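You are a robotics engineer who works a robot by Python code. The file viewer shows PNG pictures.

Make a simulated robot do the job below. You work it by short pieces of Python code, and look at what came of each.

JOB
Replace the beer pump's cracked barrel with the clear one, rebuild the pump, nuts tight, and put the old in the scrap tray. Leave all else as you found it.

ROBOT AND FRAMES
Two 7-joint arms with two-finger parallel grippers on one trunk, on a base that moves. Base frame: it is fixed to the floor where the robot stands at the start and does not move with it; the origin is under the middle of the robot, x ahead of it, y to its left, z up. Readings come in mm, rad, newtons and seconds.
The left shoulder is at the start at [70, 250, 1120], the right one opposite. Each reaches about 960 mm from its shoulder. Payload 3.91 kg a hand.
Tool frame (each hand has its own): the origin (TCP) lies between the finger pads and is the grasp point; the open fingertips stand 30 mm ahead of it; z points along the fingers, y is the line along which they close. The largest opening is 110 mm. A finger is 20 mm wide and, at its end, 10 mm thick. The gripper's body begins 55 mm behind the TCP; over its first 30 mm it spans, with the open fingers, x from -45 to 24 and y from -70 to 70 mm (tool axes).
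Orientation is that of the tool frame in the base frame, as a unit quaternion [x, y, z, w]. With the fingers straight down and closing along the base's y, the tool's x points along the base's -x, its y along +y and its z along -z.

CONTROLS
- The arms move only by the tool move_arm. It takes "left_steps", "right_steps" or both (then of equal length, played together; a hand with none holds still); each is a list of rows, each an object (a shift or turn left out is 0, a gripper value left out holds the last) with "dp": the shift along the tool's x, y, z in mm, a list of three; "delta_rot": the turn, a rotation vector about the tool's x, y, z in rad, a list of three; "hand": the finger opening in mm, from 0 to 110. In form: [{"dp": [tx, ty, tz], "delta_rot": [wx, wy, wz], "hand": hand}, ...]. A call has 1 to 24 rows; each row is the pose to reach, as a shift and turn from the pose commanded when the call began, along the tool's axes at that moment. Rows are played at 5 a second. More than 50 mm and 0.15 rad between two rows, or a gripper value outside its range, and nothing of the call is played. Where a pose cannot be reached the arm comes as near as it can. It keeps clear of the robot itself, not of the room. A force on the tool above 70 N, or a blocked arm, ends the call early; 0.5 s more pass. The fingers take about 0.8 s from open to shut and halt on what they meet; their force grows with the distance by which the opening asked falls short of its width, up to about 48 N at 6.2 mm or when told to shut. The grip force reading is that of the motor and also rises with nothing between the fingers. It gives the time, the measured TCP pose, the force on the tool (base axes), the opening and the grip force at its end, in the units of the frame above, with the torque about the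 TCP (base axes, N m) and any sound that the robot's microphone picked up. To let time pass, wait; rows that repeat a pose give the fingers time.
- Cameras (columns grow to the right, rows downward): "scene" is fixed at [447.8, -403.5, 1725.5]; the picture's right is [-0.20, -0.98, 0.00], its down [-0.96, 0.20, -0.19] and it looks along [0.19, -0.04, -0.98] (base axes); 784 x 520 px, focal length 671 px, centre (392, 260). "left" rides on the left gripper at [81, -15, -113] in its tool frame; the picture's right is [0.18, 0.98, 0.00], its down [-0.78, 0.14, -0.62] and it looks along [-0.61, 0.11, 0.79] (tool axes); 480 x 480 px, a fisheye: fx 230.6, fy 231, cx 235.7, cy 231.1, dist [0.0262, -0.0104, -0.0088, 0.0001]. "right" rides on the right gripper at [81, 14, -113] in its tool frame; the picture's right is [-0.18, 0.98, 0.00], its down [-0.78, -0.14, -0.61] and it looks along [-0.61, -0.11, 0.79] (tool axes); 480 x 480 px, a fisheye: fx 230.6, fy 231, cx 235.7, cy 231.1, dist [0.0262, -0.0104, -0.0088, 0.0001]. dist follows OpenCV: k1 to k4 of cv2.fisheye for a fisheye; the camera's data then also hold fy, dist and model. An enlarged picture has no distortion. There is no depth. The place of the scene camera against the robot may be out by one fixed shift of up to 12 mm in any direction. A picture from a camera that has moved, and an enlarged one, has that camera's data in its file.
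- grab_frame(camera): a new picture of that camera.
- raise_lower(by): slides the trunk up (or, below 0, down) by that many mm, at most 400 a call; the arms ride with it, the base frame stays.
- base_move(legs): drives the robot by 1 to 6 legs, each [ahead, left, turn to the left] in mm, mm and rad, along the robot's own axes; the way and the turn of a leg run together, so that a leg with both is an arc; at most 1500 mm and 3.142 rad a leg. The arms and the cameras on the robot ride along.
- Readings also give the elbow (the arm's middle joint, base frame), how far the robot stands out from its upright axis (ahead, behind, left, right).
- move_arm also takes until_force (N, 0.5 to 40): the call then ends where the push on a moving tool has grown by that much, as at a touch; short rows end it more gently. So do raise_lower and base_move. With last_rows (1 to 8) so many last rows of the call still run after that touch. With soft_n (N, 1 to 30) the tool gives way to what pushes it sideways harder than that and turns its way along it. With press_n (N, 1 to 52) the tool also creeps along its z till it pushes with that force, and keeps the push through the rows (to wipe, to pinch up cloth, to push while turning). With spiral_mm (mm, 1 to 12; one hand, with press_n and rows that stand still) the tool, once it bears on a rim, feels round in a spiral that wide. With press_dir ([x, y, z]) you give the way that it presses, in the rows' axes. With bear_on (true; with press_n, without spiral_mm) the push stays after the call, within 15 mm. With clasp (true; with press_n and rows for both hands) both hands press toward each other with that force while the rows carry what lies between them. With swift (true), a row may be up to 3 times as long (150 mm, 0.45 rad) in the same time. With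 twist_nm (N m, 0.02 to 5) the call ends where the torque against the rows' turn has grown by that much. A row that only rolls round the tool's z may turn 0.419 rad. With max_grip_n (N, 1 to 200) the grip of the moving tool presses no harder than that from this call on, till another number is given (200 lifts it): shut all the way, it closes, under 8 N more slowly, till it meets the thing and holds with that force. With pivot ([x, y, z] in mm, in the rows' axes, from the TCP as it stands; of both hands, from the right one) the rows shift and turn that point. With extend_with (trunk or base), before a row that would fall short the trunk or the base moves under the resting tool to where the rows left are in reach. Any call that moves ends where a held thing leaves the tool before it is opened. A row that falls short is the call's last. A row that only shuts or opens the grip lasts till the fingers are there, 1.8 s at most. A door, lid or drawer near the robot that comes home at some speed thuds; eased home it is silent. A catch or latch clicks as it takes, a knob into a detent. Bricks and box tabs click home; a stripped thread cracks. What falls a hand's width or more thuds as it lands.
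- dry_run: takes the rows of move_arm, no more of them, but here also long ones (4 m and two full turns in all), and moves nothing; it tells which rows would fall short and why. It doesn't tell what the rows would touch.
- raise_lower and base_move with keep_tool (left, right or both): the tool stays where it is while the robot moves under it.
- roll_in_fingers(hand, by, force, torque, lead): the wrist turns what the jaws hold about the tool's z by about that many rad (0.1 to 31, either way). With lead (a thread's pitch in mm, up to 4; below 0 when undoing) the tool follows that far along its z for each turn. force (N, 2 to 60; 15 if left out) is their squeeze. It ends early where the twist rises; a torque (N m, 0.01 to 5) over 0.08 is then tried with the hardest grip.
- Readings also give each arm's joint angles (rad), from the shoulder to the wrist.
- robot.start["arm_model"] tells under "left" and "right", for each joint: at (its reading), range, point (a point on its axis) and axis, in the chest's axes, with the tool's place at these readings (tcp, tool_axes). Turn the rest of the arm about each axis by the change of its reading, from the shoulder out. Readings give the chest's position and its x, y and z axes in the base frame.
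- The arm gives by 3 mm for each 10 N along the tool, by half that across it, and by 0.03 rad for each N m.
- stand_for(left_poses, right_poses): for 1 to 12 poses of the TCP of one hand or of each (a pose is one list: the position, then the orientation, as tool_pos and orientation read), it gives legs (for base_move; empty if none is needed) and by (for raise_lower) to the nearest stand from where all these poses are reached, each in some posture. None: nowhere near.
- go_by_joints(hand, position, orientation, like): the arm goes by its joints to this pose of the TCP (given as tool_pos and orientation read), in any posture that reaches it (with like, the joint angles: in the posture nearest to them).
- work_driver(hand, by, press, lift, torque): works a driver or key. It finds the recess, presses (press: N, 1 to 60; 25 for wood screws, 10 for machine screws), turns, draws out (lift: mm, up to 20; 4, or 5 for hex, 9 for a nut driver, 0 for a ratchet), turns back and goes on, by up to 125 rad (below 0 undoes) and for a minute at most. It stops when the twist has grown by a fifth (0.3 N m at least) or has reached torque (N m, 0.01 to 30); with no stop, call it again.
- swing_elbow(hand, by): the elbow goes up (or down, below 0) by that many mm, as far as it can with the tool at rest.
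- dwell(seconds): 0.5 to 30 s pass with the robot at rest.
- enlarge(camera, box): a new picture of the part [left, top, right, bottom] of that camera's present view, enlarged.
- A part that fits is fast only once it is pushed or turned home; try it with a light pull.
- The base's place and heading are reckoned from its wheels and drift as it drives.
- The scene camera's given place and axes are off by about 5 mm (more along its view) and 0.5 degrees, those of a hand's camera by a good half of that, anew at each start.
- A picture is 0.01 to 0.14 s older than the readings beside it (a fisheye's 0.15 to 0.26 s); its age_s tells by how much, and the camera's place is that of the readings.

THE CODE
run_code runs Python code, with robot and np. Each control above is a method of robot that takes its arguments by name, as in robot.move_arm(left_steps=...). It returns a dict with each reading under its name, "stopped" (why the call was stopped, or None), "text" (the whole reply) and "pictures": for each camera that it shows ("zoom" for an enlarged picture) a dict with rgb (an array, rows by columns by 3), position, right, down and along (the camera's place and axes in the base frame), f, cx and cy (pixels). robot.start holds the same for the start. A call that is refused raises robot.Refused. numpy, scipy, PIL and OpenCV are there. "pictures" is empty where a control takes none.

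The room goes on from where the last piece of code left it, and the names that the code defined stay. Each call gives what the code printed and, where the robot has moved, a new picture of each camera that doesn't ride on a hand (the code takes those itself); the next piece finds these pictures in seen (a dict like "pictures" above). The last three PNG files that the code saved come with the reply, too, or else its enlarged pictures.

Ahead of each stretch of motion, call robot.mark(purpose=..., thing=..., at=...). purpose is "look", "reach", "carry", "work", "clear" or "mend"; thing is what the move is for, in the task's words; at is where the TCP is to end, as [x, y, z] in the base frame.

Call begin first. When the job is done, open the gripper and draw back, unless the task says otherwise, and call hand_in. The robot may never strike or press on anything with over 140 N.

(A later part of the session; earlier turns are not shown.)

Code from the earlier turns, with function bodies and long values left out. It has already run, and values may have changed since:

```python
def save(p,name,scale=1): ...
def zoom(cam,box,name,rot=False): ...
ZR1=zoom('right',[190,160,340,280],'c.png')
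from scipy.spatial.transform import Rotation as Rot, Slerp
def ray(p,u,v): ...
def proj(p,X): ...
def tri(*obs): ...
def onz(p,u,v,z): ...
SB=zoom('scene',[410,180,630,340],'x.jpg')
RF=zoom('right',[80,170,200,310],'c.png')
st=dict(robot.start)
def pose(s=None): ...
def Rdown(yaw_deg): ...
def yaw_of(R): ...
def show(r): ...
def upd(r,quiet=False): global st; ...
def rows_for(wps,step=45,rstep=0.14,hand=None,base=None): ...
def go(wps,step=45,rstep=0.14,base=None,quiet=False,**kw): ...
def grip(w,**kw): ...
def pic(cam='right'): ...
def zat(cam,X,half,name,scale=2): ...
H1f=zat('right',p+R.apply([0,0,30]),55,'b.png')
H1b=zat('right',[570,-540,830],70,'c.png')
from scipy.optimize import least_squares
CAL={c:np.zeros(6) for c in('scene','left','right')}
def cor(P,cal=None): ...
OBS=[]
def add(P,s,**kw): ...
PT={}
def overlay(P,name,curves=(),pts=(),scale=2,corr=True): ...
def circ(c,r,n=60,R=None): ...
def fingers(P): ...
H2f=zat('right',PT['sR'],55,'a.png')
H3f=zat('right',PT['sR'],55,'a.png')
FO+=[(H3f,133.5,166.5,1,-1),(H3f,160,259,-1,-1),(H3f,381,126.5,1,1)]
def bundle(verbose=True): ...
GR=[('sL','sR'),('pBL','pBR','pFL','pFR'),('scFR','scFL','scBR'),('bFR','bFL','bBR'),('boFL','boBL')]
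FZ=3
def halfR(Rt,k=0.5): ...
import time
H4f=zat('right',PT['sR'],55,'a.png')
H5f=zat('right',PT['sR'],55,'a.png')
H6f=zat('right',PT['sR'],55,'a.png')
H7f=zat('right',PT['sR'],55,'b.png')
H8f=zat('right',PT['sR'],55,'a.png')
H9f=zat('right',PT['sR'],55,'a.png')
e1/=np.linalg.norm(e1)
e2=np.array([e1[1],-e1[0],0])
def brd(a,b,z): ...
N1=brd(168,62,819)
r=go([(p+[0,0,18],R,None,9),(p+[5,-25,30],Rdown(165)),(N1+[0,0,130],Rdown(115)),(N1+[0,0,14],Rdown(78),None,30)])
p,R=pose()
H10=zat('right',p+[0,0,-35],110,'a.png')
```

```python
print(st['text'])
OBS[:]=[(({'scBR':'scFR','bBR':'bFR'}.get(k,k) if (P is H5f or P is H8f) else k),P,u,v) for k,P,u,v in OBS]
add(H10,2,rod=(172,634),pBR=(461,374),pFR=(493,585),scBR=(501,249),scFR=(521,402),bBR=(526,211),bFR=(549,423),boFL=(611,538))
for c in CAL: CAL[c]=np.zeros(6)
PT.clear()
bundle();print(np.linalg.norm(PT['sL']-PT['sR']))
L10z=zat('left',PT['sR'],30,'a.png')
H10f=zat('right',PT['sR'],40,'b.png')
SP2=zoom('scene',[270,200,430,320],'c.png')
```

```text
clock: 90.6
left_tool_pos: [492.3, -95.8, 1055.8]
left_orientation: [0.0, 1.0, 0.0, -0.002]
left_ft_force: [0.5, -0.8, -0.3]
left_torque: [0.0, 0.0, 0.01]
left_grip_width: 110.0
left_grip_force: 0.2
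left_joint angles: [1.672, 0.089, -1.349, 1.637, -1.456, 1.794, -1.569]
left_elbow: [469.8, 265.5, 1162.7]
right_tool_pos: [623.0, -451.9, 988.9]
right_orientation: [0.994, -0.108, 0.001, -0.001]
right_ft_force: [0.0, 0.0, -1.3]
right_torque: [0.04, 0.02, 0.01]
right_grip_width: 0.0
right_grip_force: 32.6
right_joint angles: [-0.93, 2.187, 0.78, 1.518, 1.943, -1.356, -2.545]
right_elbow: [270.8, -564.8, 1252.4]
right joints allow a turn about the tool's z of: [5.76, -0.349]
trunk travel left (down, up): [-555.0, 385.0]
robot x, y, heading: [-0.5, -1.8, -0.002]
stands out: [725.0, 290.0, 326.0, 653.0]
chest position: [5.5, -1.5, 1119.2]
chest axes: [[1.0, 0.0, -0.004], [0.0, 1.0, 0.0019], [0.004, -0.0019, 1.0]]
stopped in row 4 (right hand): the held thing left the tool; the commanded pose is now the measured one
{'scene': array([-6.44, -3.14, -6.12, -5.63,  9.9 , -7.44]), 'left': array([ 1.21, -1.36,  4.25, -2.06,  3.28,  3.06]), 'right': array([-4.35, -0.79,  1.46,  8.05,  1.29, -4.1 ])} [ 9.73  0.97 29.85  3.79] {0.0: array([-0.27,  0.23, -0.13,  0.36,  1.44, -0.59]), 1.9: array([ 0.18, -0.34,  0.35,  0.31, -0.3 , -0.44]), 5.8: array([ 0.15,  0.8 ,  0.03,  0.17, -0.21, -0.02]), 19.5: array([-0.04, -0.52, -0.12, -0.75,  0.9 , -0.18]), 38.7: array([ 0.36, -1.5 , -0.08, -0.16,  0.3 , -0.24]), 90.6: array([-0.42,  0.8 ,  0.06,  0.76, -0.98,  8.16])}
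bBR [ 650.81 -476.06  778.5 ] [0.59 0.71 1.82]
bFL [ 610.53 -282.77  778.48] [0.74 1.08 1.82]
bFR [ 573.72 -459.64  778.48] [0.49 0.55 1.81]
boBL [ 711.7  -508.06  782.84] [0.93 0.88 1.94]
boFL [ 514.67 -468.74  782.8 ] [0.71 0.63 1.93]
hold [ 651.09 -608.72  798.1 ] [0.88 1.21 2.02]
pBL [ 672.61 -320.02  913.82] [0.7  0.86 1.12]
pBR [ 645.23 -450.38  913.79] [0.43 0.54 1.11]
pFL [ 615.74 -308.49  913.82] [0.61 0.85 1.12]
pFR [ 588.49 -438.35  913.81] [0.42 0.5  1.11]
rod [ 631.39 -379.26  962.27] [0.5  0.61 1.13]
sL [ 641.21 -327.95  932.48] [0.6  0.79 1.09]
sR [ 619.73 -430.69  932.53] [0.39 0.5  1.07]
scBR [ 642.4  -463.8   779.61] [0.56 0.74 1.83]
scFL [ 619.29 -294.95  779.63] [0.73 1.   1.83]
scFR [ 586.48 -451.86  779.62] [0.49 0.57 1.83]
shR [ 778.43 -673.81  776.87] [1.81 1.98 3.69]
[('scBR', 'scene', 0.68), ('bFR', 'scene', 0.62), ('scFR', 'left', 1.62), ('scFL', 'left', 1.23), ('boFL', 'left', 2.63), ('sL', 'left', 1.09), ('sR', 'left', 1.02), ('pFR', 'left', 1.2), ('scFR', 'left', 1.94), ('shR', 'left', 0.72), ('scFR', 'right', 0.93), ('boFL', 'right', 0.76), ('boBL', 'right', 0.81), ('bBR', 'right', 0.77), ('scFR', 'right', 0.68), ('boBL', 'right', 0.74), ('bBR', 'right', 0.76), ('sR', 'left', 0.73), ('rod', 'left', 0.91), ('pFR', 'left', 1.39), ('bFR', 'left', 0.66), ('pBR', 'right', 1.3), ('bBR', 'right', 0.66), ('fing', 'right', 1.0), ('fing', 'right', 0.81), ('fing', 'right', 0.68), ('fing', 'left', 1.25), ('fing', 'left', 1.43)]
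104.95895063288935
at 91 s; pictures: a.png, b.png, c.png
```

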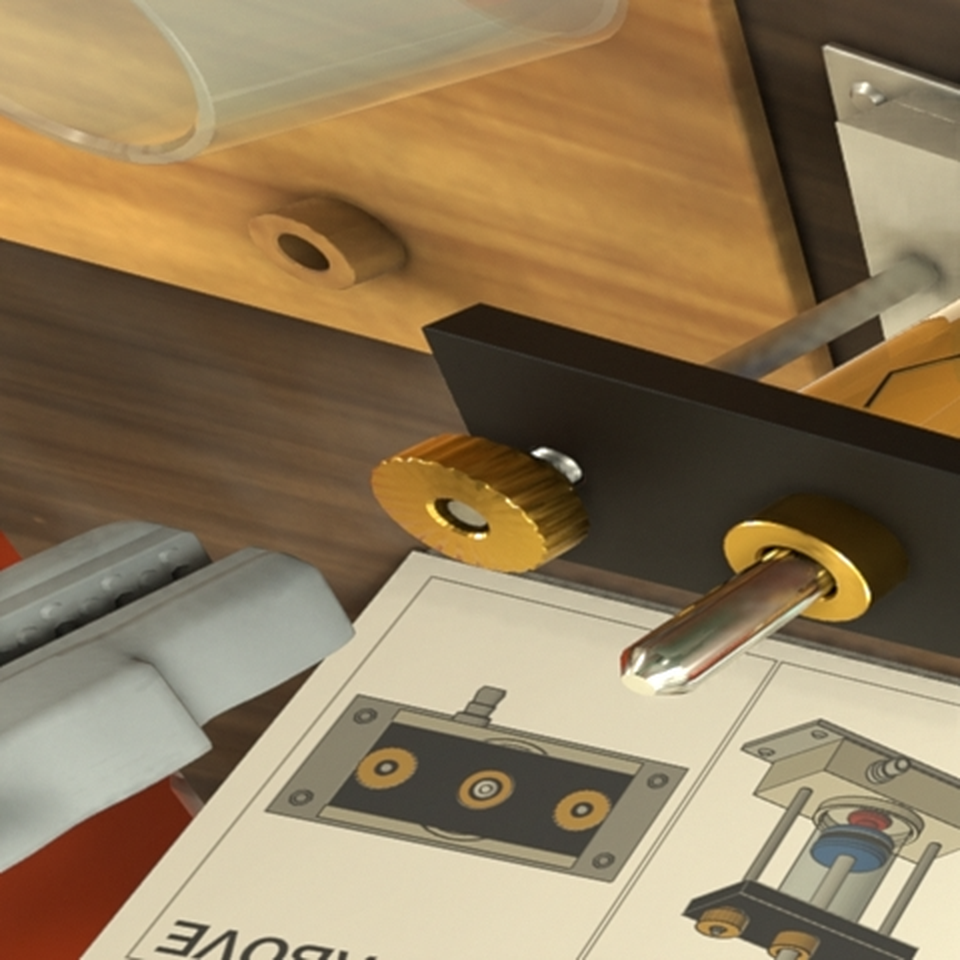

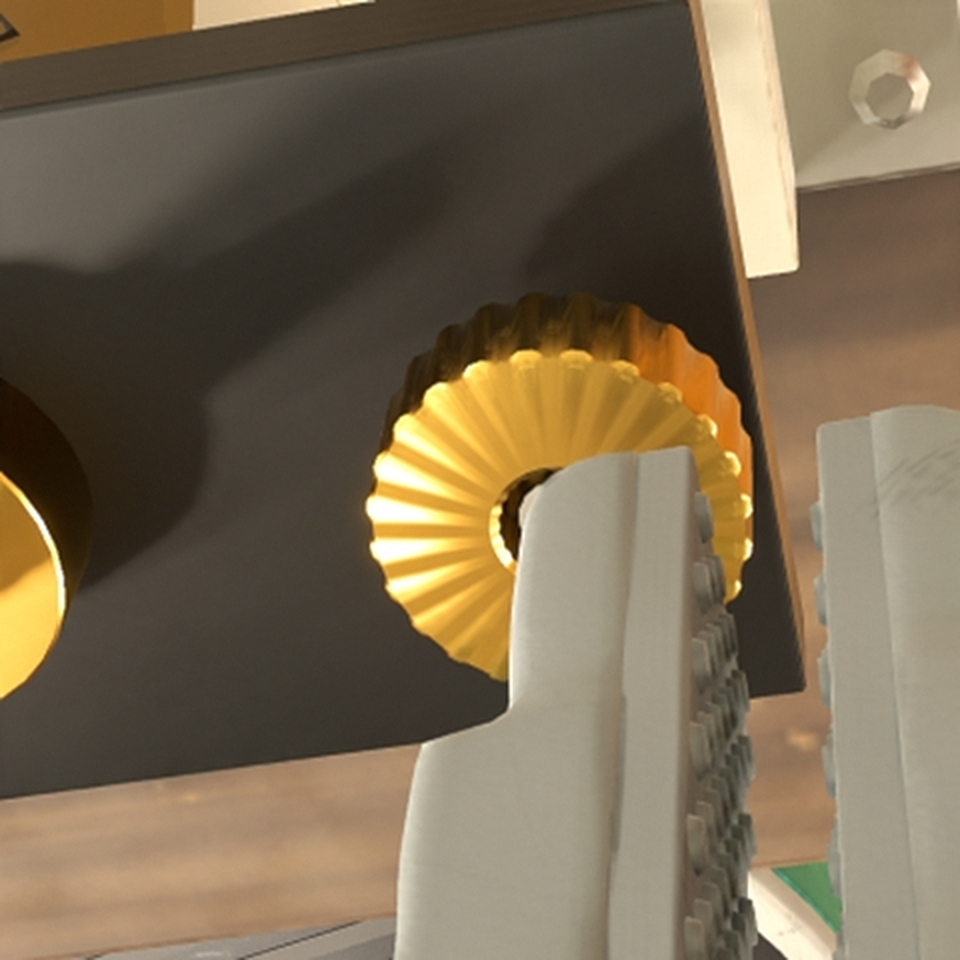

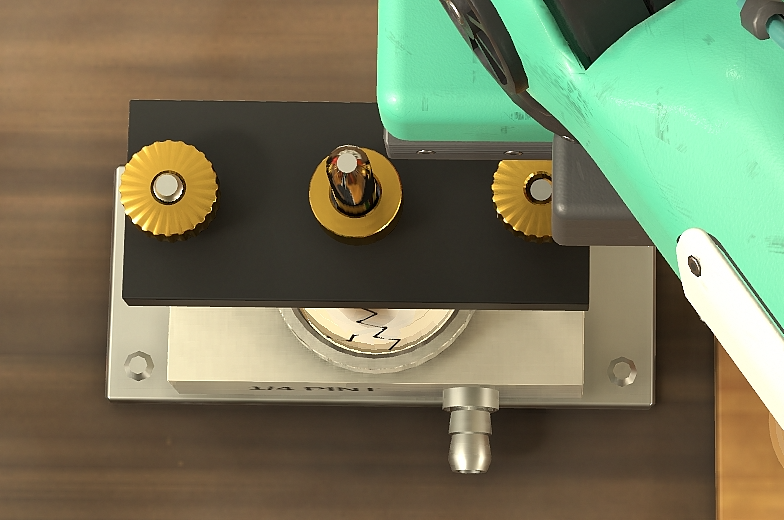

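```python
e1=PT['boBL']-PT['boFL'];e1[2]=0;e1/=np.linalg.norm(e1);e2=np.array([e1[1],-e1[0],0])
SR=np.array([619.7,-430.7,0]);SL=np.array([641.2,-328.0,0]);Z=np.array([0,0,1.])
robot.mark(purpose='mend',thing='right nut',at=(SR+956*Z).tolist())
r=go([(SR+982*Z,Rdown(150),42,8),(SR+970*Z,Rdown(150),42,6),(SR+954.5*Z,Rdown(150),42,6)])
time.sleep(0.3)
def look(X=None,half=55,name='a.png',ov=True):
    p,R=pose()
    P=zat('right',X if X is not None else p+R.apply([0,0,22]),half,name)
    if ov: overlay(P,name,[p+R.apply([[0,0,10],[0,0,34]])],[p+R.apply([0,0,22])])
    return P
H11=look()
```

```text
t 92.7 pos [ 619.1 -429.7  957.2] yaw 150.2 zax [-4.  1.] F [0.7, 0.4, 0.2] T [0.0, 0.02, 0.0] w 42.5 gf 0.0 stop None
at 93 s; pictures: scene, a.png
```

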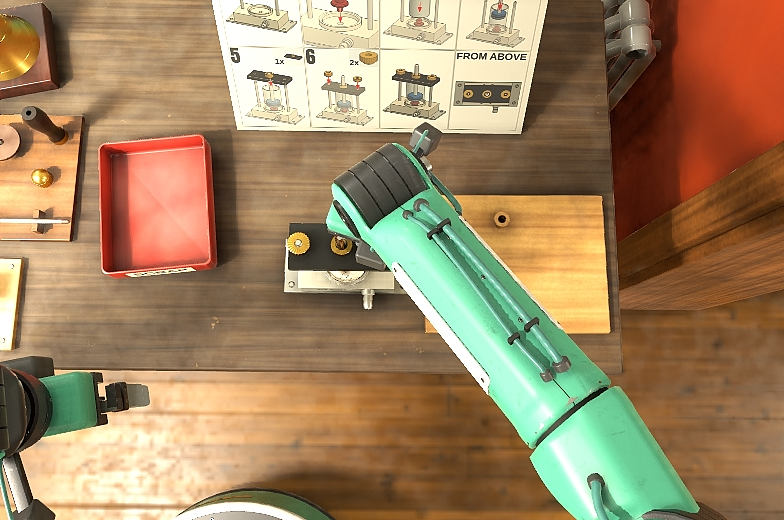

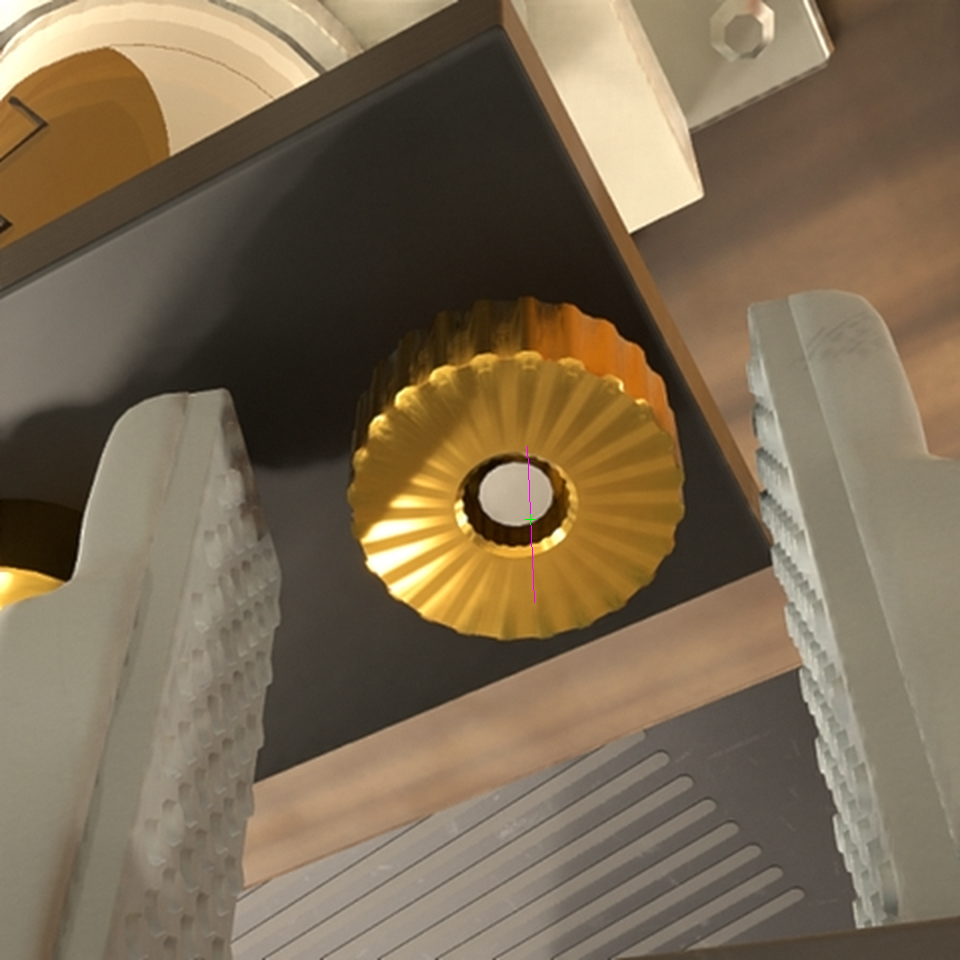

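```python
def intool(P,u,v,z,s=2):
    p,R=pose(P['st']);o,d=ray(cor(P),u/s,v/s);o=R.inv().apply(o-p);d=R.inv().apply(d);return o+d*(z-o[2])/d[2]
print(intool(H9f,503,586,22),intool(H7f,515,521,21),intool(H11,516,504,22.5))
robot.mark(purpose='mend',thing='right nut',at=(SR+978*Z).tolist())
r=grip(0,max_grip_n=200)
r=upd(robot.move_arm(right_steps=[dict(dp=[0,0,-2.5*i],delta_rot=[0,0,-0.02*i]) for i in range(1,10)],until_force=10))
time.sleep(0.3)
H12=look();L12=zat('left',PT['sR'],30,'b.png')
```

```text
[ 0.29 -2.32 22.  ] [ 0.89 -1.28 21.  ] [ 1.42 -0.98 22.5 ]
t 93.5 pos [ 618.8 -431.7  955.5] yaw 150.2 zax [0. 0.] F [1.5, -2.4, 2.1] T [-0.04, -0.01, 0.01] w 25.1 gf 47.7 stop None
t 95.7 pos [ 619.5 -430.3  976.8] yaw 160.4 zax [-4.  3.] F [0.1, -0.2, 0.8] T [0.02, 0.0, 0.01] w 25.1 gf 48.3 stop None
at 96 s; pictures: scene, a.png, b.png
```

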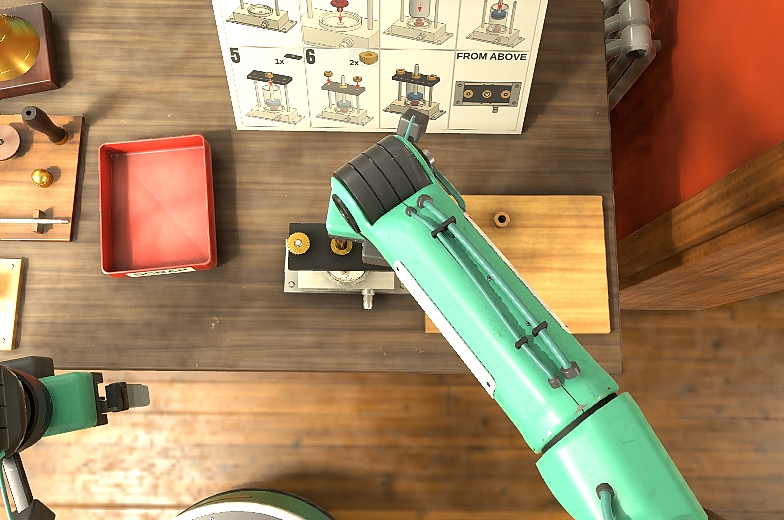

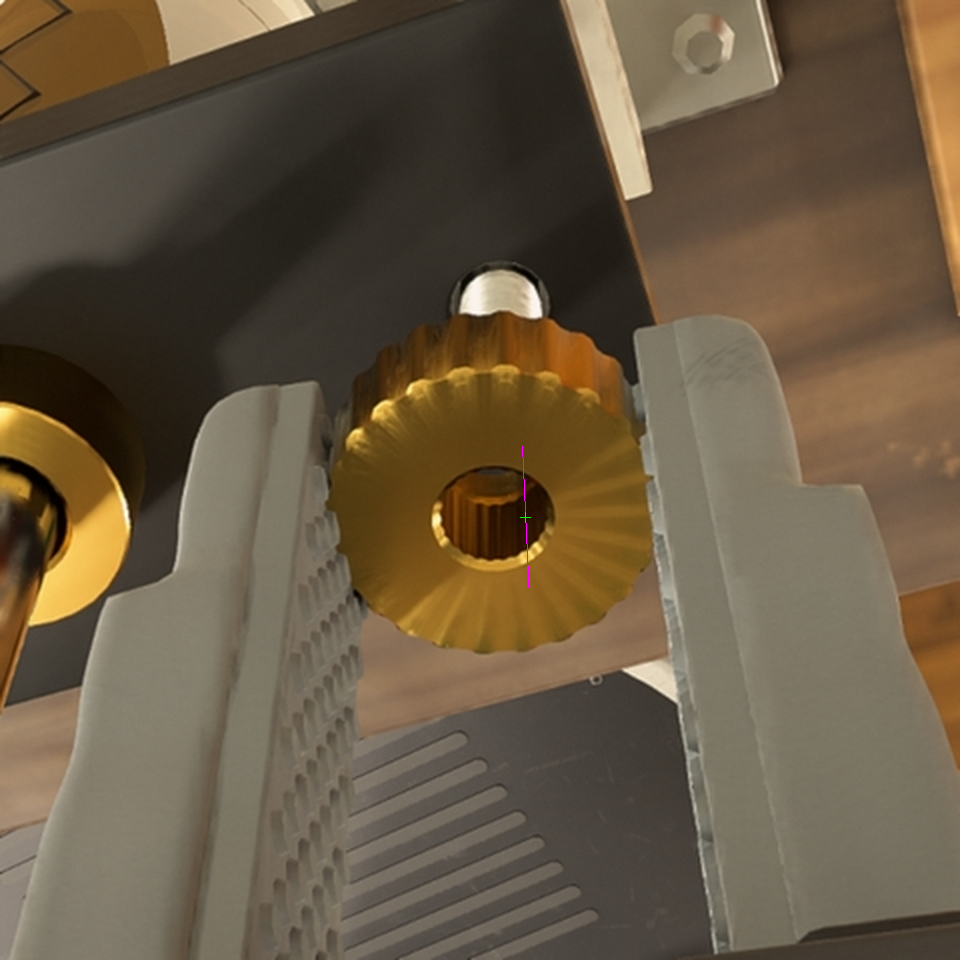

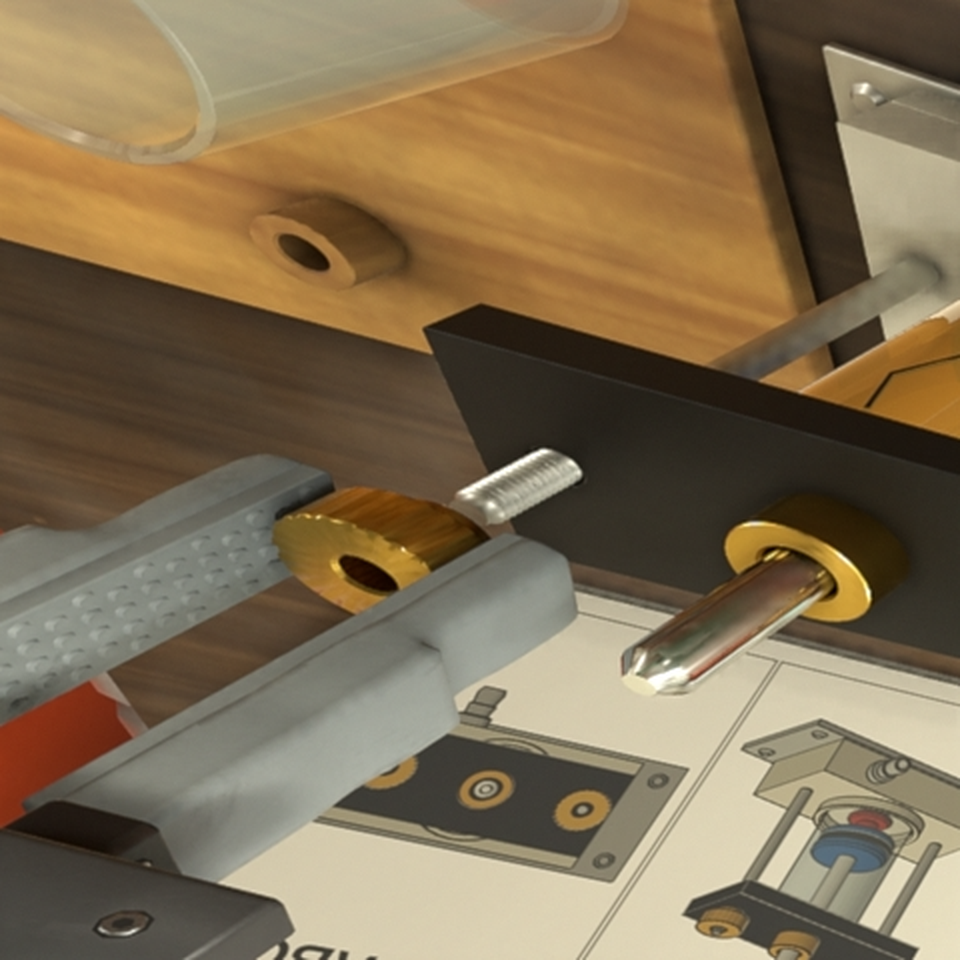

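```python
print(intool(H12,493,518,21))
N1=brd(168,62,819)
robot.mark(purpose='carry',thing='right nut',at=N1.tolist())
p,R=pose()
r=go([(p+[12,-45,8],Rdown(145)),(N1+[0,8,135],Rdown(112)),(N1+[0,0,90],Rdown(97)),(N1+[0,0,12],Rdown(78),None,28)])
r=go([(N1+[0,0,-8],None,None,1.3)],until_force=3)
time.sleep(0.3)
H13=look(half=90)
```

```text
[ 1.05 -2.56 21.  ]
t 98.6 pos [ 665.2 -562.5  830.2] yaw 77.8 zax [ 3. -7.] F [-0.2, 0.4, -0.8] T [0.03, -0.06, 0.01] w 25.1 gf 47.8 stop None
t 101.0 pos [ 669.  -562.9  823.4] yaw 77.8 zax [ 4. -5.] F [0.5, 0.0, -0.6] T [-0.01, -0.04, -0.03] w 25.1 gf 48.3 stop stopped in row 10 (right hand): the force on the tool changed by as much as was asked; the commanded pose now lies on the row's line, as far along as the tool got
at 101 s; pictures: scene, a.png
```

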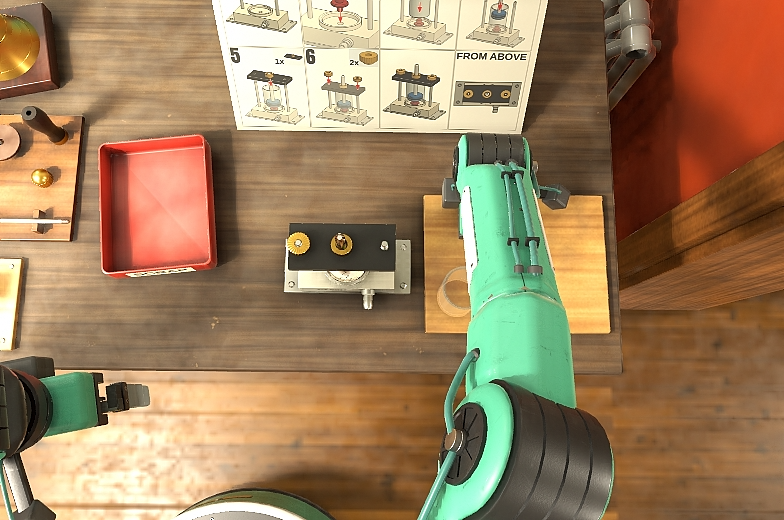

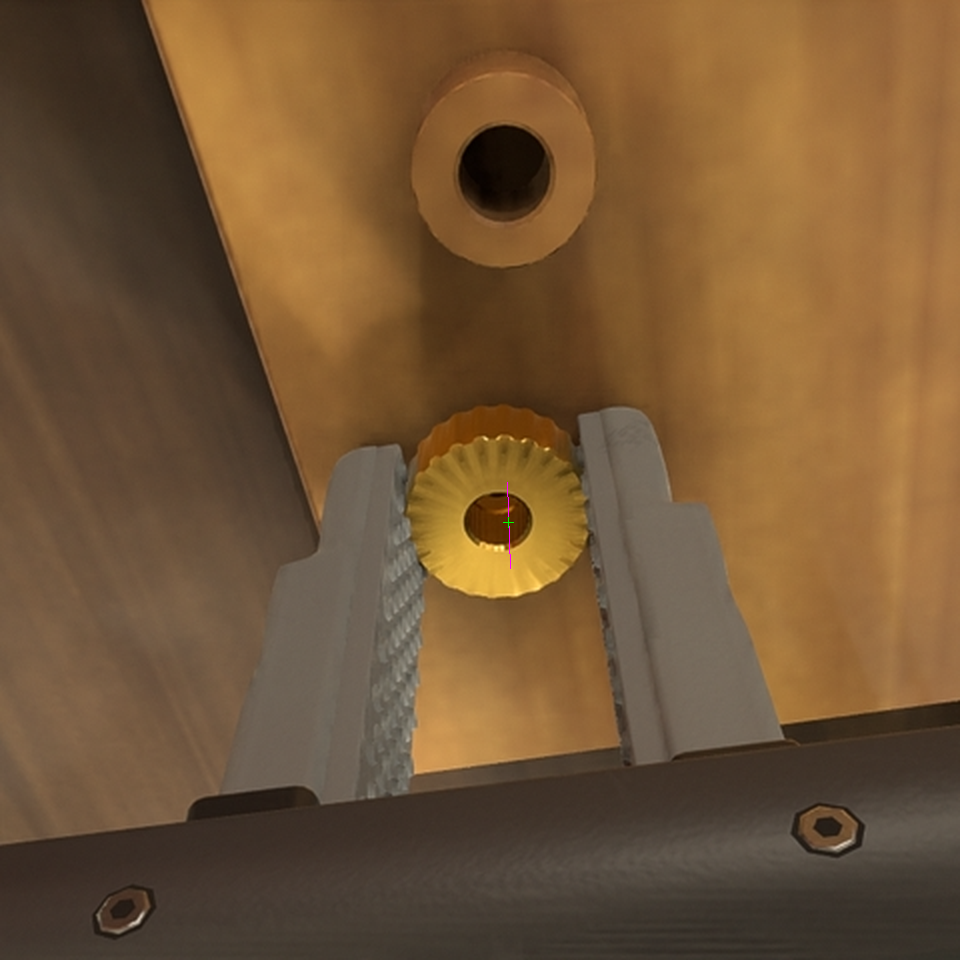

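```python
for P in (RF,H1f,H2f,H3f,H4f,H5f,H6f,H7f,H8f,H9f,H10,H11,H12,H13):
    p,R=pose(P['st']);print(P['st']['clock'],R.inv().apply(P['position']-p),R.inv().apply(P['along'])*1000,R.inv().apply(P['right'])*1000)
L13=zat('left',pose()[0]-30*Z,25,'a.png')
print(tri((cor(H13),505/2,172/2),(cor(SB),333,127),(cor(H1b),316,440.5),(cor(ZR1),38,313)))
```

```text
0.0 [  79.77   16.3  -114.66] [-604.62 -108.9   789.01] [-176.9   984.2     0.35]
1.9 [  82.     15.96 -113.61] [-606.02 -109.64  787.74] [-178.6   984.     -0.46]
5.3 [  80.93   15.74 -112.62] [-606.65 -109.51  787.31] [-177.62  984.03    0.06]
5.8 [  80.93   15.74 -112.62] [-606.65 -109.51  787.31] [-177.94  983.99   -0.24]
6.4 [  80.37   14.18 -111.39] [-604.88 -107.85  788.95] [-178.11  984.05   -2.12]
19.5 [  81.18   15.86 -115.42] [-606.14 -109.    787.84] [-178.59  983.95   -1.18]
20.5 [  81.3    12.97 -113.73] [-602.63 -109.99  790.43] [-178.49  983.94    0.8 ]
21.4 [  82.11   14.35 -113.92] [-605.01 -108.43  788.87] [-177.91  984.08   -1.29]
38.7 [  81.78   14.49 -113.75] [-605.69 -109.28  788.16] [-178.08  983.95   -0.38]
89.5 [  80.14   13.44 -113.14] [-604.89 -109.07  788.84] [-178.07  984.02   -0.49]
90.6 [  81.11   13.8  -114.29] [-608.02 -108.96  786.37] [-177.79  984.15   -1.08]
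92.7 [  81.4    13.64 -112.2 ] [-606.67 -108.69  787.44] [-177.41  984.17   -0.8 ]
95.7 [  80.76   13.75 -113.96] [-603.22 -112.08  789.63] [-179.53  983.72    2.4 ]
101.0 [  81.22   14.05 -113.56] [-605.71 -107.56  788.33] [-176.31  984.36   -1.26]
(array([ 651.34, -608.25,  798.72]), [1.01, 0.46, 0.81, 0.21])
at 101 s; pictures: a.png
```

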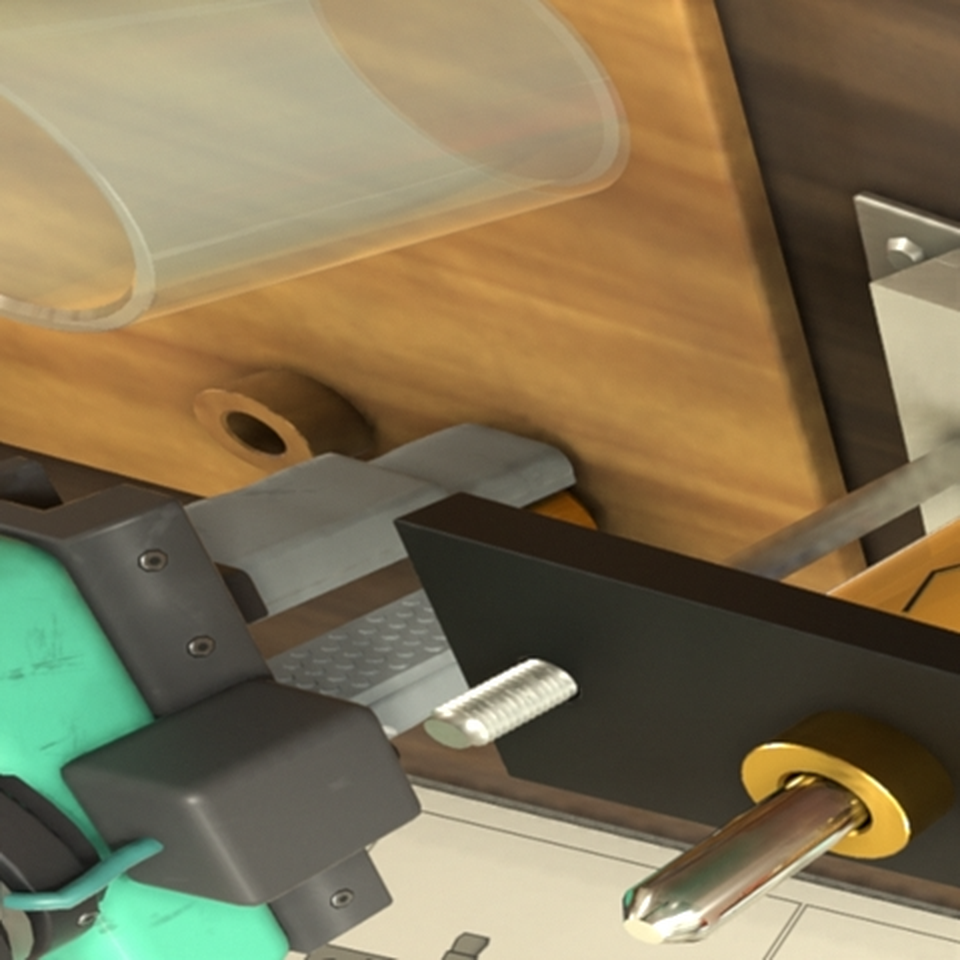

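```python
MP=np.array([81.05,14.3,-113.3]);_a=np.array([-605.5,-109.2,788.3]);_a/=np.linalg.norm(_a);_r=np.array([-178,984,-0.3]);_r-=_a*(_a@_r);_r/=np.linalg.norm(_r)
MR=Rot.from_matrix(np.stack([_r,np.cross(_a,_r),_a],1))
def fused(P):
    if 'fz' not in P:
        p,R=pose(P['st']);Rc=Rot.from_matrix(np.stack([P['right'],P['down'],P['along']],1))*MR.inv()
        Rf=R*Rot.from_rotvec(0.5*(R.inv()*Rc).as_rotvec());P['fz']=(0.5*(p+P['position']-Rf.apply(MP)),Rf)
    return P['fz']
def cor(P,cal=None,tool=False):
    e=(cal or CAL)[P['cam']]
    if P['cam']=='right':
        p,R=(np.zeros(3),Rot.identity()) if tool else fused(P)
        M=(R*MR).as_matrix();o=p+R.apply(MP)
    else:
        M=np.stack([P['right'],P['down'],P['along']],1);o=P['position']
    Q=dict(P);Q['position']=o+M@e[:3];Q['right'],Q['down'],Q['along']=(M@Rot.from_rotvec(e[3:]/1000).as_matrix()).T
    return Q
def ppose(P): return fused(P) if P['cam']=='right' else pose(P['st'])
def intool(P,u,v,z,s=2):
    o,d=ray(cor(P,tool=True),u/s,v/s);return o+d*(z-o[2])/d[2]
def fingers(P):
    p,R=ppose(P);w=P['st']['right_grip_width']/2
    return [p+R.apply([[10,s*w,-30],[10,s*w,30],[-10,s*w,30],[-10,s*w,-30]]) for s in(1,-1)]
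def look(X=None,half=55,name='a.png',ov=True,curves=()):
    p,R=pose()
    P=zat('right',X if X is not None else p+R.apply([0,0,22]),half,name)
    p,R=fused(P);print('fused',p,np.round(R.apply([0,0,1])[:2]*1000))
    if ov: overlay(P,name,[p+R.apply([[0,0,10],[0,0,30]])]+list(curves),[p+R.apply([0,0,20])])
    return P
def bundle(verbose=True):
    names=sorted({o[0] for o in OBS})
    X0=[PT[n] if n in PT else tri(*[(P,u,v) for k,P,u,v in OBS if k==n])[0] for n in names]
    keys=sorted({o[1]['st']['clock'] for o in OBS if o[1]['cam']=='right'});nk=len(keys)
    def unpack(x):
        return {'scene':x[:6],'left':x[6:12],'right':x[12:18]},x[18:22],dict(zip(keys,x[22:22+6*nk].reshape(-1,6))),dict(zip(names,x[22+6*nk:].reshape(-1,3)))
    def res(x,det=False):
        cal,f,off,pts=unpack(x);out=[];cache={};info=[]
        def e(P,u,v,X,sg):
            if id(P) not in cache: cache[id(P)]=cor(P,cal)
            o,d=ray(cache[id(P)],u,v);D=X-o;c=D-d*(d@D);return c/(sg+np.linalg.norm(D)*{'scene':0.0003,'left':0.003,'right':0.001}[P['cam']]),np.linalg.norm(c)
        Rm={k:Rot.from_rotvec(o[3:]/1000).as_matrix() for k,o in off.items()}
        for k,P,u,v in OBS:
            X=pts[k]
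            if P['cam']=='right':
                t=P['st']['clock'];p=np.array(P['st']['right_tool_pos']);X=p+Rm[t].T@(X-p-off[t][:3])
            a,b=e(P,u,v,X,0.1);out+=list(a);info.append((k,P['cam'],round(float(b),2)))
        for P,u,v,sx,sy in FO:
            w=P['st']['right_grip_width'];p,R=ppose(P);X=p+R.apply([sx*f[0],sy*(w/2+f[1]),f[2]+f[3]*(110-w)/70])
            a,b=e(P,u,v,X,0.2 if P['cam']=='right' else 1.0);out+=list(a);info.append(('fing',P['cam'],round(float(b),2)))
        out+=list(cal['scene']/[9,9,12,9,9,9])+list(cal['left']/[3,3,4,5,5,5])+list(cal['right']/[3,3,4,5,5,5])
        out+=[(f[0]-10)/0.7,f[1]/1.5,(f[2]-30)/0.5,f[3]/FZ]
        for o in off.values(): out+=list(o/[.6,.6,.6,1.5,1.5,1.5])
        for g in GR:
            zs=np.array([pts[k][2] for k in g]);out+=list((zs-zs.mean())/0.15)
        return info if det else np.array(out)
    s=least_squares(res,np.r_[CAL['scene'],CAL['left'],CAL['right'],10,0,30,0,np.zeros(6*nk),np.ravel(X0)],loss='soft_l1',max_nfev=20)
    cal,f,off,pts=unpack(s.x);CAL.update(cal);PT.update(pts)
    sd=np.sqrt(np.diag(np.linalg.inv(s.jac.T@s.jac)))
    if verbose:
        print(cal,f,off)
        for i,k in enumerate(names): print(k,pts[k],sd[22+6*nk+3*i:25+6*nk+3*i])
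        print([i for i in res(s.x,True) if i[2]>0.6])
OBS[:]=[o for o in OBS if o[1] is not H10]
add(H13,2,hold=(505,172));add(H11,2,sR=(516,495),pBR=(503,27),pFR=(771,567),scFR=(742,30),bFR=(832,58))
add(L13,2,sR=(447,731),rod=(648,931),pFR=(394,521),hold=(255,433),bFR=(855,194))
FO+=[(H11,111.5,194.5,1,-1),(H11,140.5,288,-1,-1),(H11,374.5,153,1,1),(H10f,345.5,224,1,-1),(H10f,409,212.5,1,1)]
bundle();print(np.linalg.norm(PT['sL']-PT['sR']))
print(intool(H9f,503,586,19),intool(H7f,515,521,18),intool(H12,493,518,18),intool(H13,498,521,18))
```

```text
{'scene': array([-5.63, -2.97, -5.94, -4.84,  8.8 , -7.77]), 'left': array([ 0.51, -0.58,  2.22, -3.79,  3.32,  2.7 ]), 'right': array([-3.01,  0.46, -0.9 ,  6.92,  1.86, -3.3 ])} [ 9.71  1.2  30.    0.66] {0.0: array([-0.05,  0.07, -0.14,  0.01,  0.65, -0.03]), 1.9: array([-0.12, -0.89,  0.01, -0.05,  0.19, -0.14]), 5.8: array([ 0.18,  0.13,  0.02,  0.06, -0.09,  0.03]), 19.5: array([-0.46,  0.36,  0.4 , -0.49,  0.23,  0.  ]), 38.7: array([ 0.38,  0.05, -0.06,  0.07, -0.25, -0.05]), 92.7: array([ 0.08,  0.22, -0.22,  0.48,  0.29,  0.16]), 101.0: array([ 0.12, -0.14, -0.02, -0.01, -0.02,  0.05])}
bBR [ 651.02 -475.35  781.62] [0.53 0.57 1.44]
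bFL [ 610.59 -283.02  781.61] [0.66 0.86 1.44]
bFR [ 573.78 -459.51  781.62] [0.4  0.38 1.43]
boBL [ 711.87 -507.62  785.43] [0.99 0.67 1.87]
boFL [ 515.26 -468.54  785.38] [0.61 0.5  1.87]
hold [ 650.91 -607.73  801.71] [0.55 0.58 1.26]
pBL [ 672.29 -320.26  916.84] [0.59 0.66 0.85]
pBR [ 645.04 -450.15  916.82] [0.34 0.35 0.84]
pFL [ 615.6  -308.81  916.83] [0.54 0.65 0.85]
pFR [ 588.46 -438.18  916.82] [0.36 0.34 0.83]
rod [ 631.09 -379.34  965.32] [0.59 0.47 1.18]
sL [ 640.98 -328.22  935.45] [0.53 0.6  0.83]
sR [ 619.63 -430.57  935.48] [0.32 0.33 0.81]
scBR [ 642.24 -462.98  783.16] [0.55 0.62 1.46]
scFL [ 619.27 -295.19  783.16] [0.66 0.8  1.46]
scFR [ 586.55 -451.68  783.15] [0.41 0.4  1.45]
shR [ 777.77 -672.41  780.88] [1.76 1.69 4.27]
[('scFR', 'left', 1.91), ('scFL', 'left', 1.38), ('boFL', 'left', 2.41), ('sL', 'left', 1.19), ('sR', 'left', 0.87), ('rod', 'left', 0.75), ('pFR', 'left', 0.83), ('scFR', 'left', 2.13), ('scFR', 'right', 0.67), ('scBR', 'right', 0.96), ('boFL', 'right', 0.96), ('boBL', 'right', 0.93), ('boBL', 'right', 0.89), ('rod', 'left', 0.71), ('pFR', 'left', 1.02), ('sR', 'left', 0.79), ('rod', 'left', 0.79), ('pFR', 'left', 1.62), ('hold', 'left', 0.72), ('bFR', 'left', 0.76), ('fing', 'right', 0.66), ('fing', 'left', 2.09), ('fing', 'left', 1.69), ('fing', 'left', 0.74), ('fing', 'right', 2.74), ('fing', 'right', 2.75)]
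104.55024568519757
[ 1.17  0.   19.  ] [ 0.31  0.08 18.  ] [ 1.48 -0.   18.  ] [ 1.45  0.09 18.  ]
at 101 s; pictures: none, as the robot has not moved
```

```python
FO[:]=[f for f in FO if f[0] is not H10f]
def here():
    P=pic('right');P['cam']='right';P['st']=st;return fused(P)
p,R=fused(H13);N1=p+R.apply([1.4,0,0]);print(N1)
SR=np.array([619.6,-430.6,0]);SL=np.array([641.0,-328.3,0]);C=(SR+SL)/2
robot.mark(purpose='clear',thing='right nut',at=(N1+50*Z).tolist())
r=grip(42)
robot.mark(purpose='reach',thing='left nut',at=(SL+950*Z).tolist())
r=go([(p+40*Z,R,None,20),([665,-555,950],Rdown(56)),([660,-505,1005],Rdown(36)),([648,-400,1015],Rdown(6)),(SL+[1,-6,1003],Rdown(-12)),(SL+975*Z,Rdown(-12),None,15)],base=(p,R))
time.sleep(0.3)
H14=look(PT['sL'],curves=[circ(SL+931.8*Z,14)])
```

```text
[ 668.75 -564.36  823.53]
t 101.6 pos [ 668.7 -563.1  823.3] yaw 77.8 zax [ 1. -4.] F [0.1, -0.3, 0.6] T [-0.01, 0.03, 0.02] w 41.9 gf 0.0 stop None
t 105.5 pos [ 640.7 -329.4  974. ] yaw -12.2 zax [-2.  0.] F [0.0, 0.3, -0.7] T [0.01, -0.01, 0.04] w 41.9 gf 0.1 stop None
fused [ 640.41 -328.72  974.58] [-2. -0.]
at 105 s; pictures: scene, a.png
```

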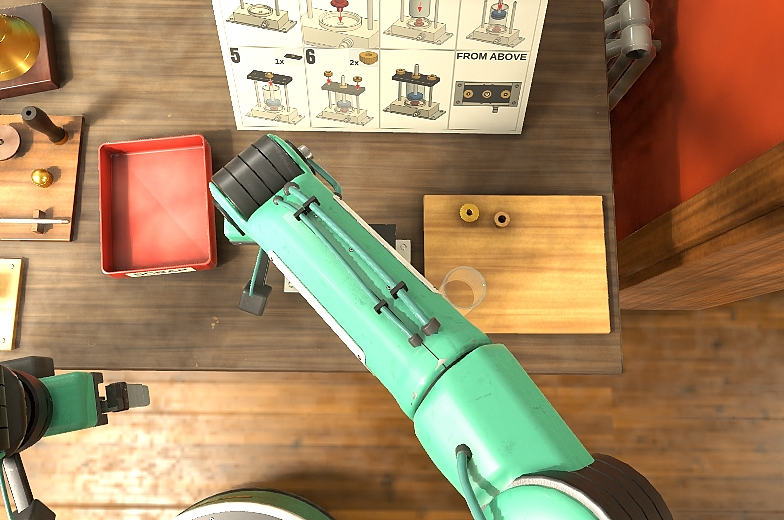

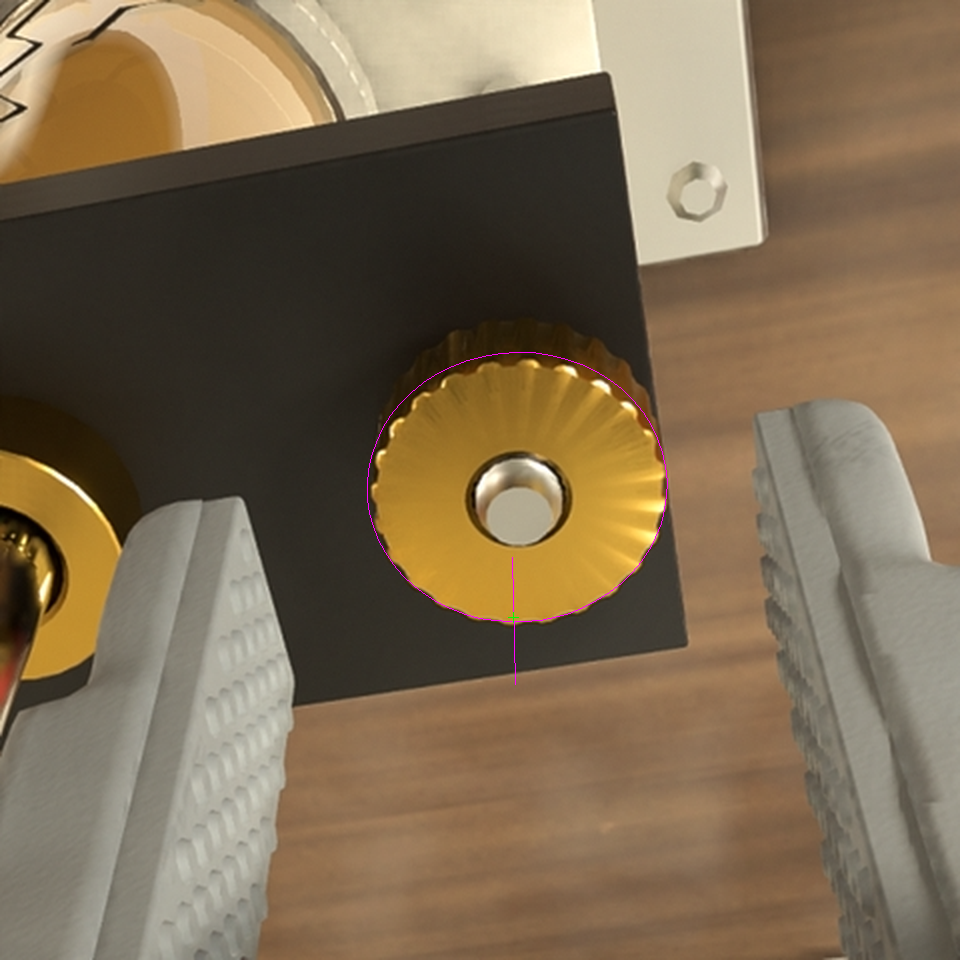

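```python
add(H14,2,sL=(518,516),pFL=(616,112),pBL=(688,646))
r=go([(SL+[0.3,0,949.5],Rdown(-12),38,8)],base=fused(H14))
print(here()[0])
robot.mark(purpose='work',thing='left nut',at=(SL+960*Z).tolist())
r=upd(robot.roll_in_fingers(hand='right',by=-31,force=50,torque=1.5,lead=-1.35));print(r['text'][-120:],r['right_joint angles'])
time.sleep(0.3)
H15=look();L15=zat('left',PT['sL'],35,'b.png')
```

```text
t 106.6 pos [ 640.3 -327.   950.8] yaw -12.2 zax [-4.  2.] F [-0.5, 0.2, 0.1] T [-0.01, 0.05, 0.01] w 38.1 gf 0.2 stop None
[ 641.63 -326.83  950.22]
t 170.5 pos [ 641.4 -327.8  956.3] yaw -171.6 zax [-8. -3.] F [1.1, 1.0, 0.3] T [0.01, 0.0, 0.01] w 39.0 gf 0.1 stop None

chest axes: [[1.0, 0.0001, -0.0043], [-0.0001, 1.0, 0.0015], [0.0043, -0.0015, 1.0]]
fingers rolled: -25.482
strokes: 9 [-1.094, 2.356, 0.932, 1.569, 1.911, -1.304, -2.66]
fused [ 640.86 -327.92  956.7 ] [-7. -3.]
at 170 s; pictures: scene, a.png, b.png
```

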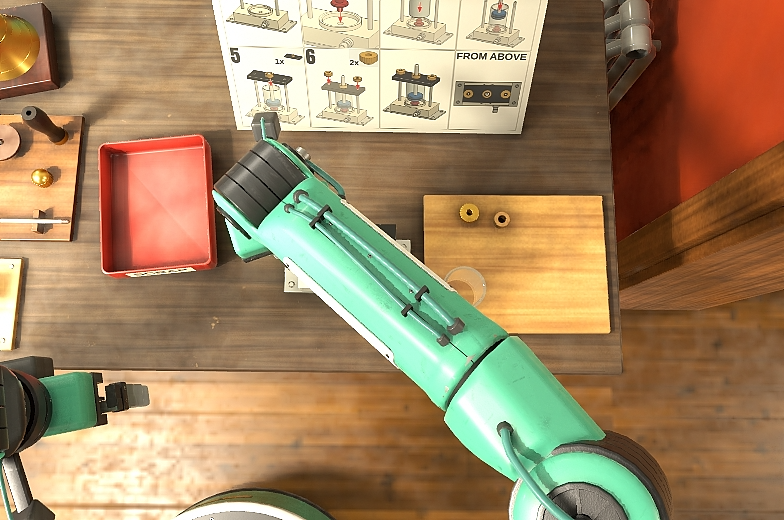

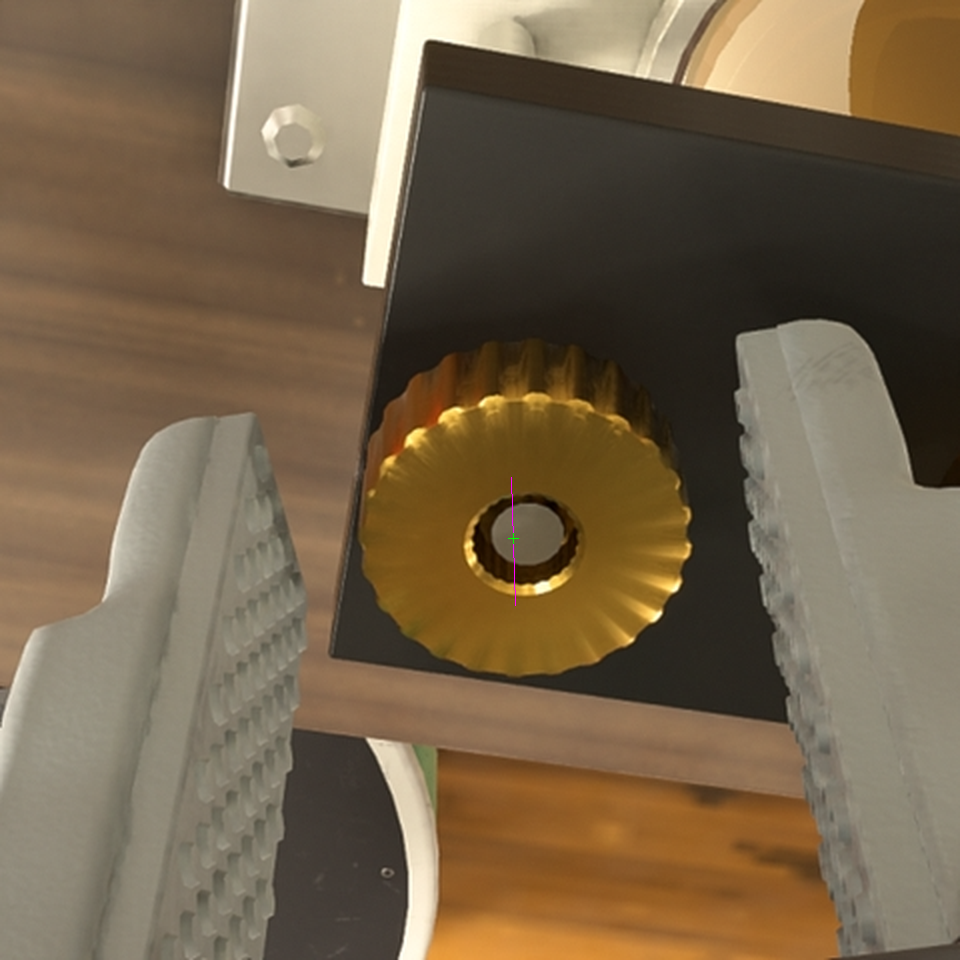

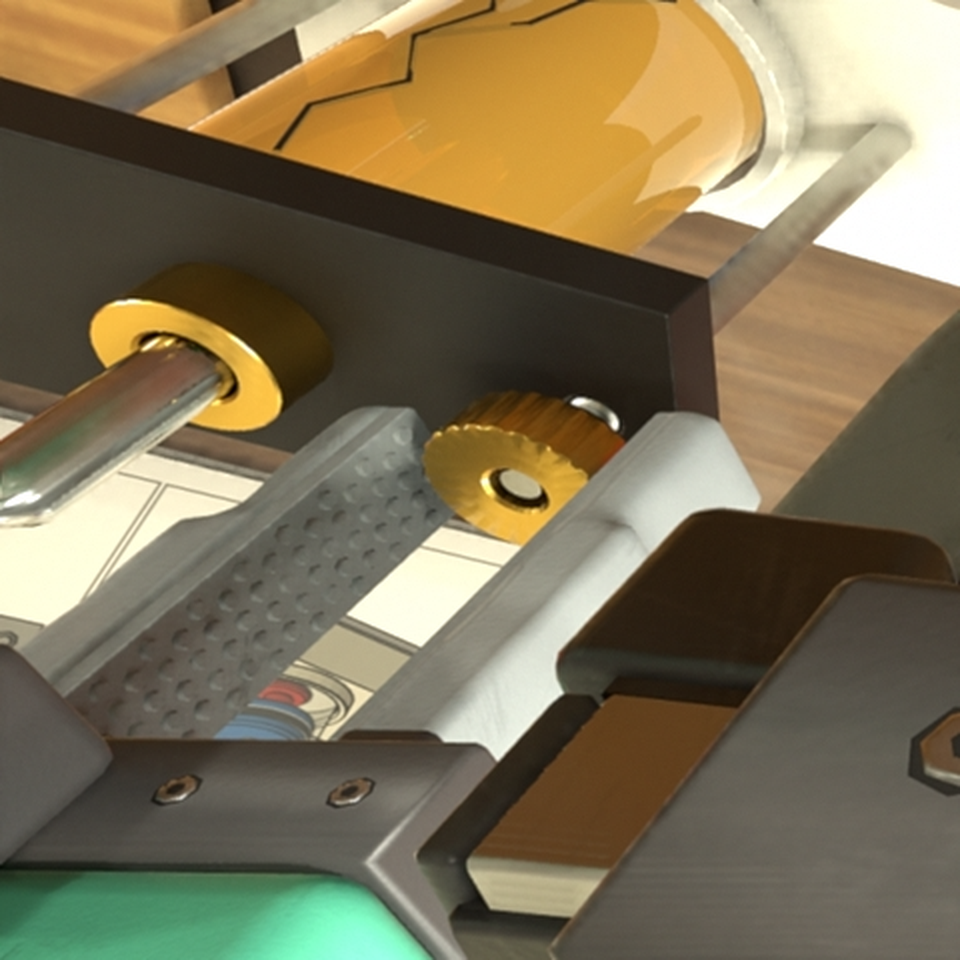

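```python
add(H15,2,sL=(528,533),pBL=(424,86),pFL=(331,657),scFL=(292,137),bFL=(222,189))
robot.mark(purpose='carry',thing='left nut',at=(SL+980*Z).tolist())
r=upd(robot.move_arm(right_steps=[dict(dp=[0,0.7,0],hand=0)],max_grip_n=200))
r=grip(0) if st['right_grip_force']<40 else r
r=upd(robot.move_arm(right_steps=[dict(dp=[0,0,-2.5*i],delta_rot=[0,0,-0.02*i]) for i in range(1,10)],until_force=8))
time.sleep(0.3)
H16=look();L16=zat('left',PT['sL'],35,'b.png')
```

```text
t 171.1 pos [ 640.  -328.8  956.5] yaw -171.6 zax [-8. -3.] F [0.4, -0.3, 0.5] T [-0.03, 0.01, 0.03] w 25.1 gf 47.7 stop None
t 173.5 pos [ 639.9 -328.7  981. ] yaw -161.1 zax [-1. -6.] F [0.0, 0.1, 0.3] T [-0.03, -0.02, 0.01] w 25.1 gf 48.0 stop None
fused [ 640.49 -328.9   980.47] [-2. -7.]
at 174 s; pictures: scene, a.png, b.png
```

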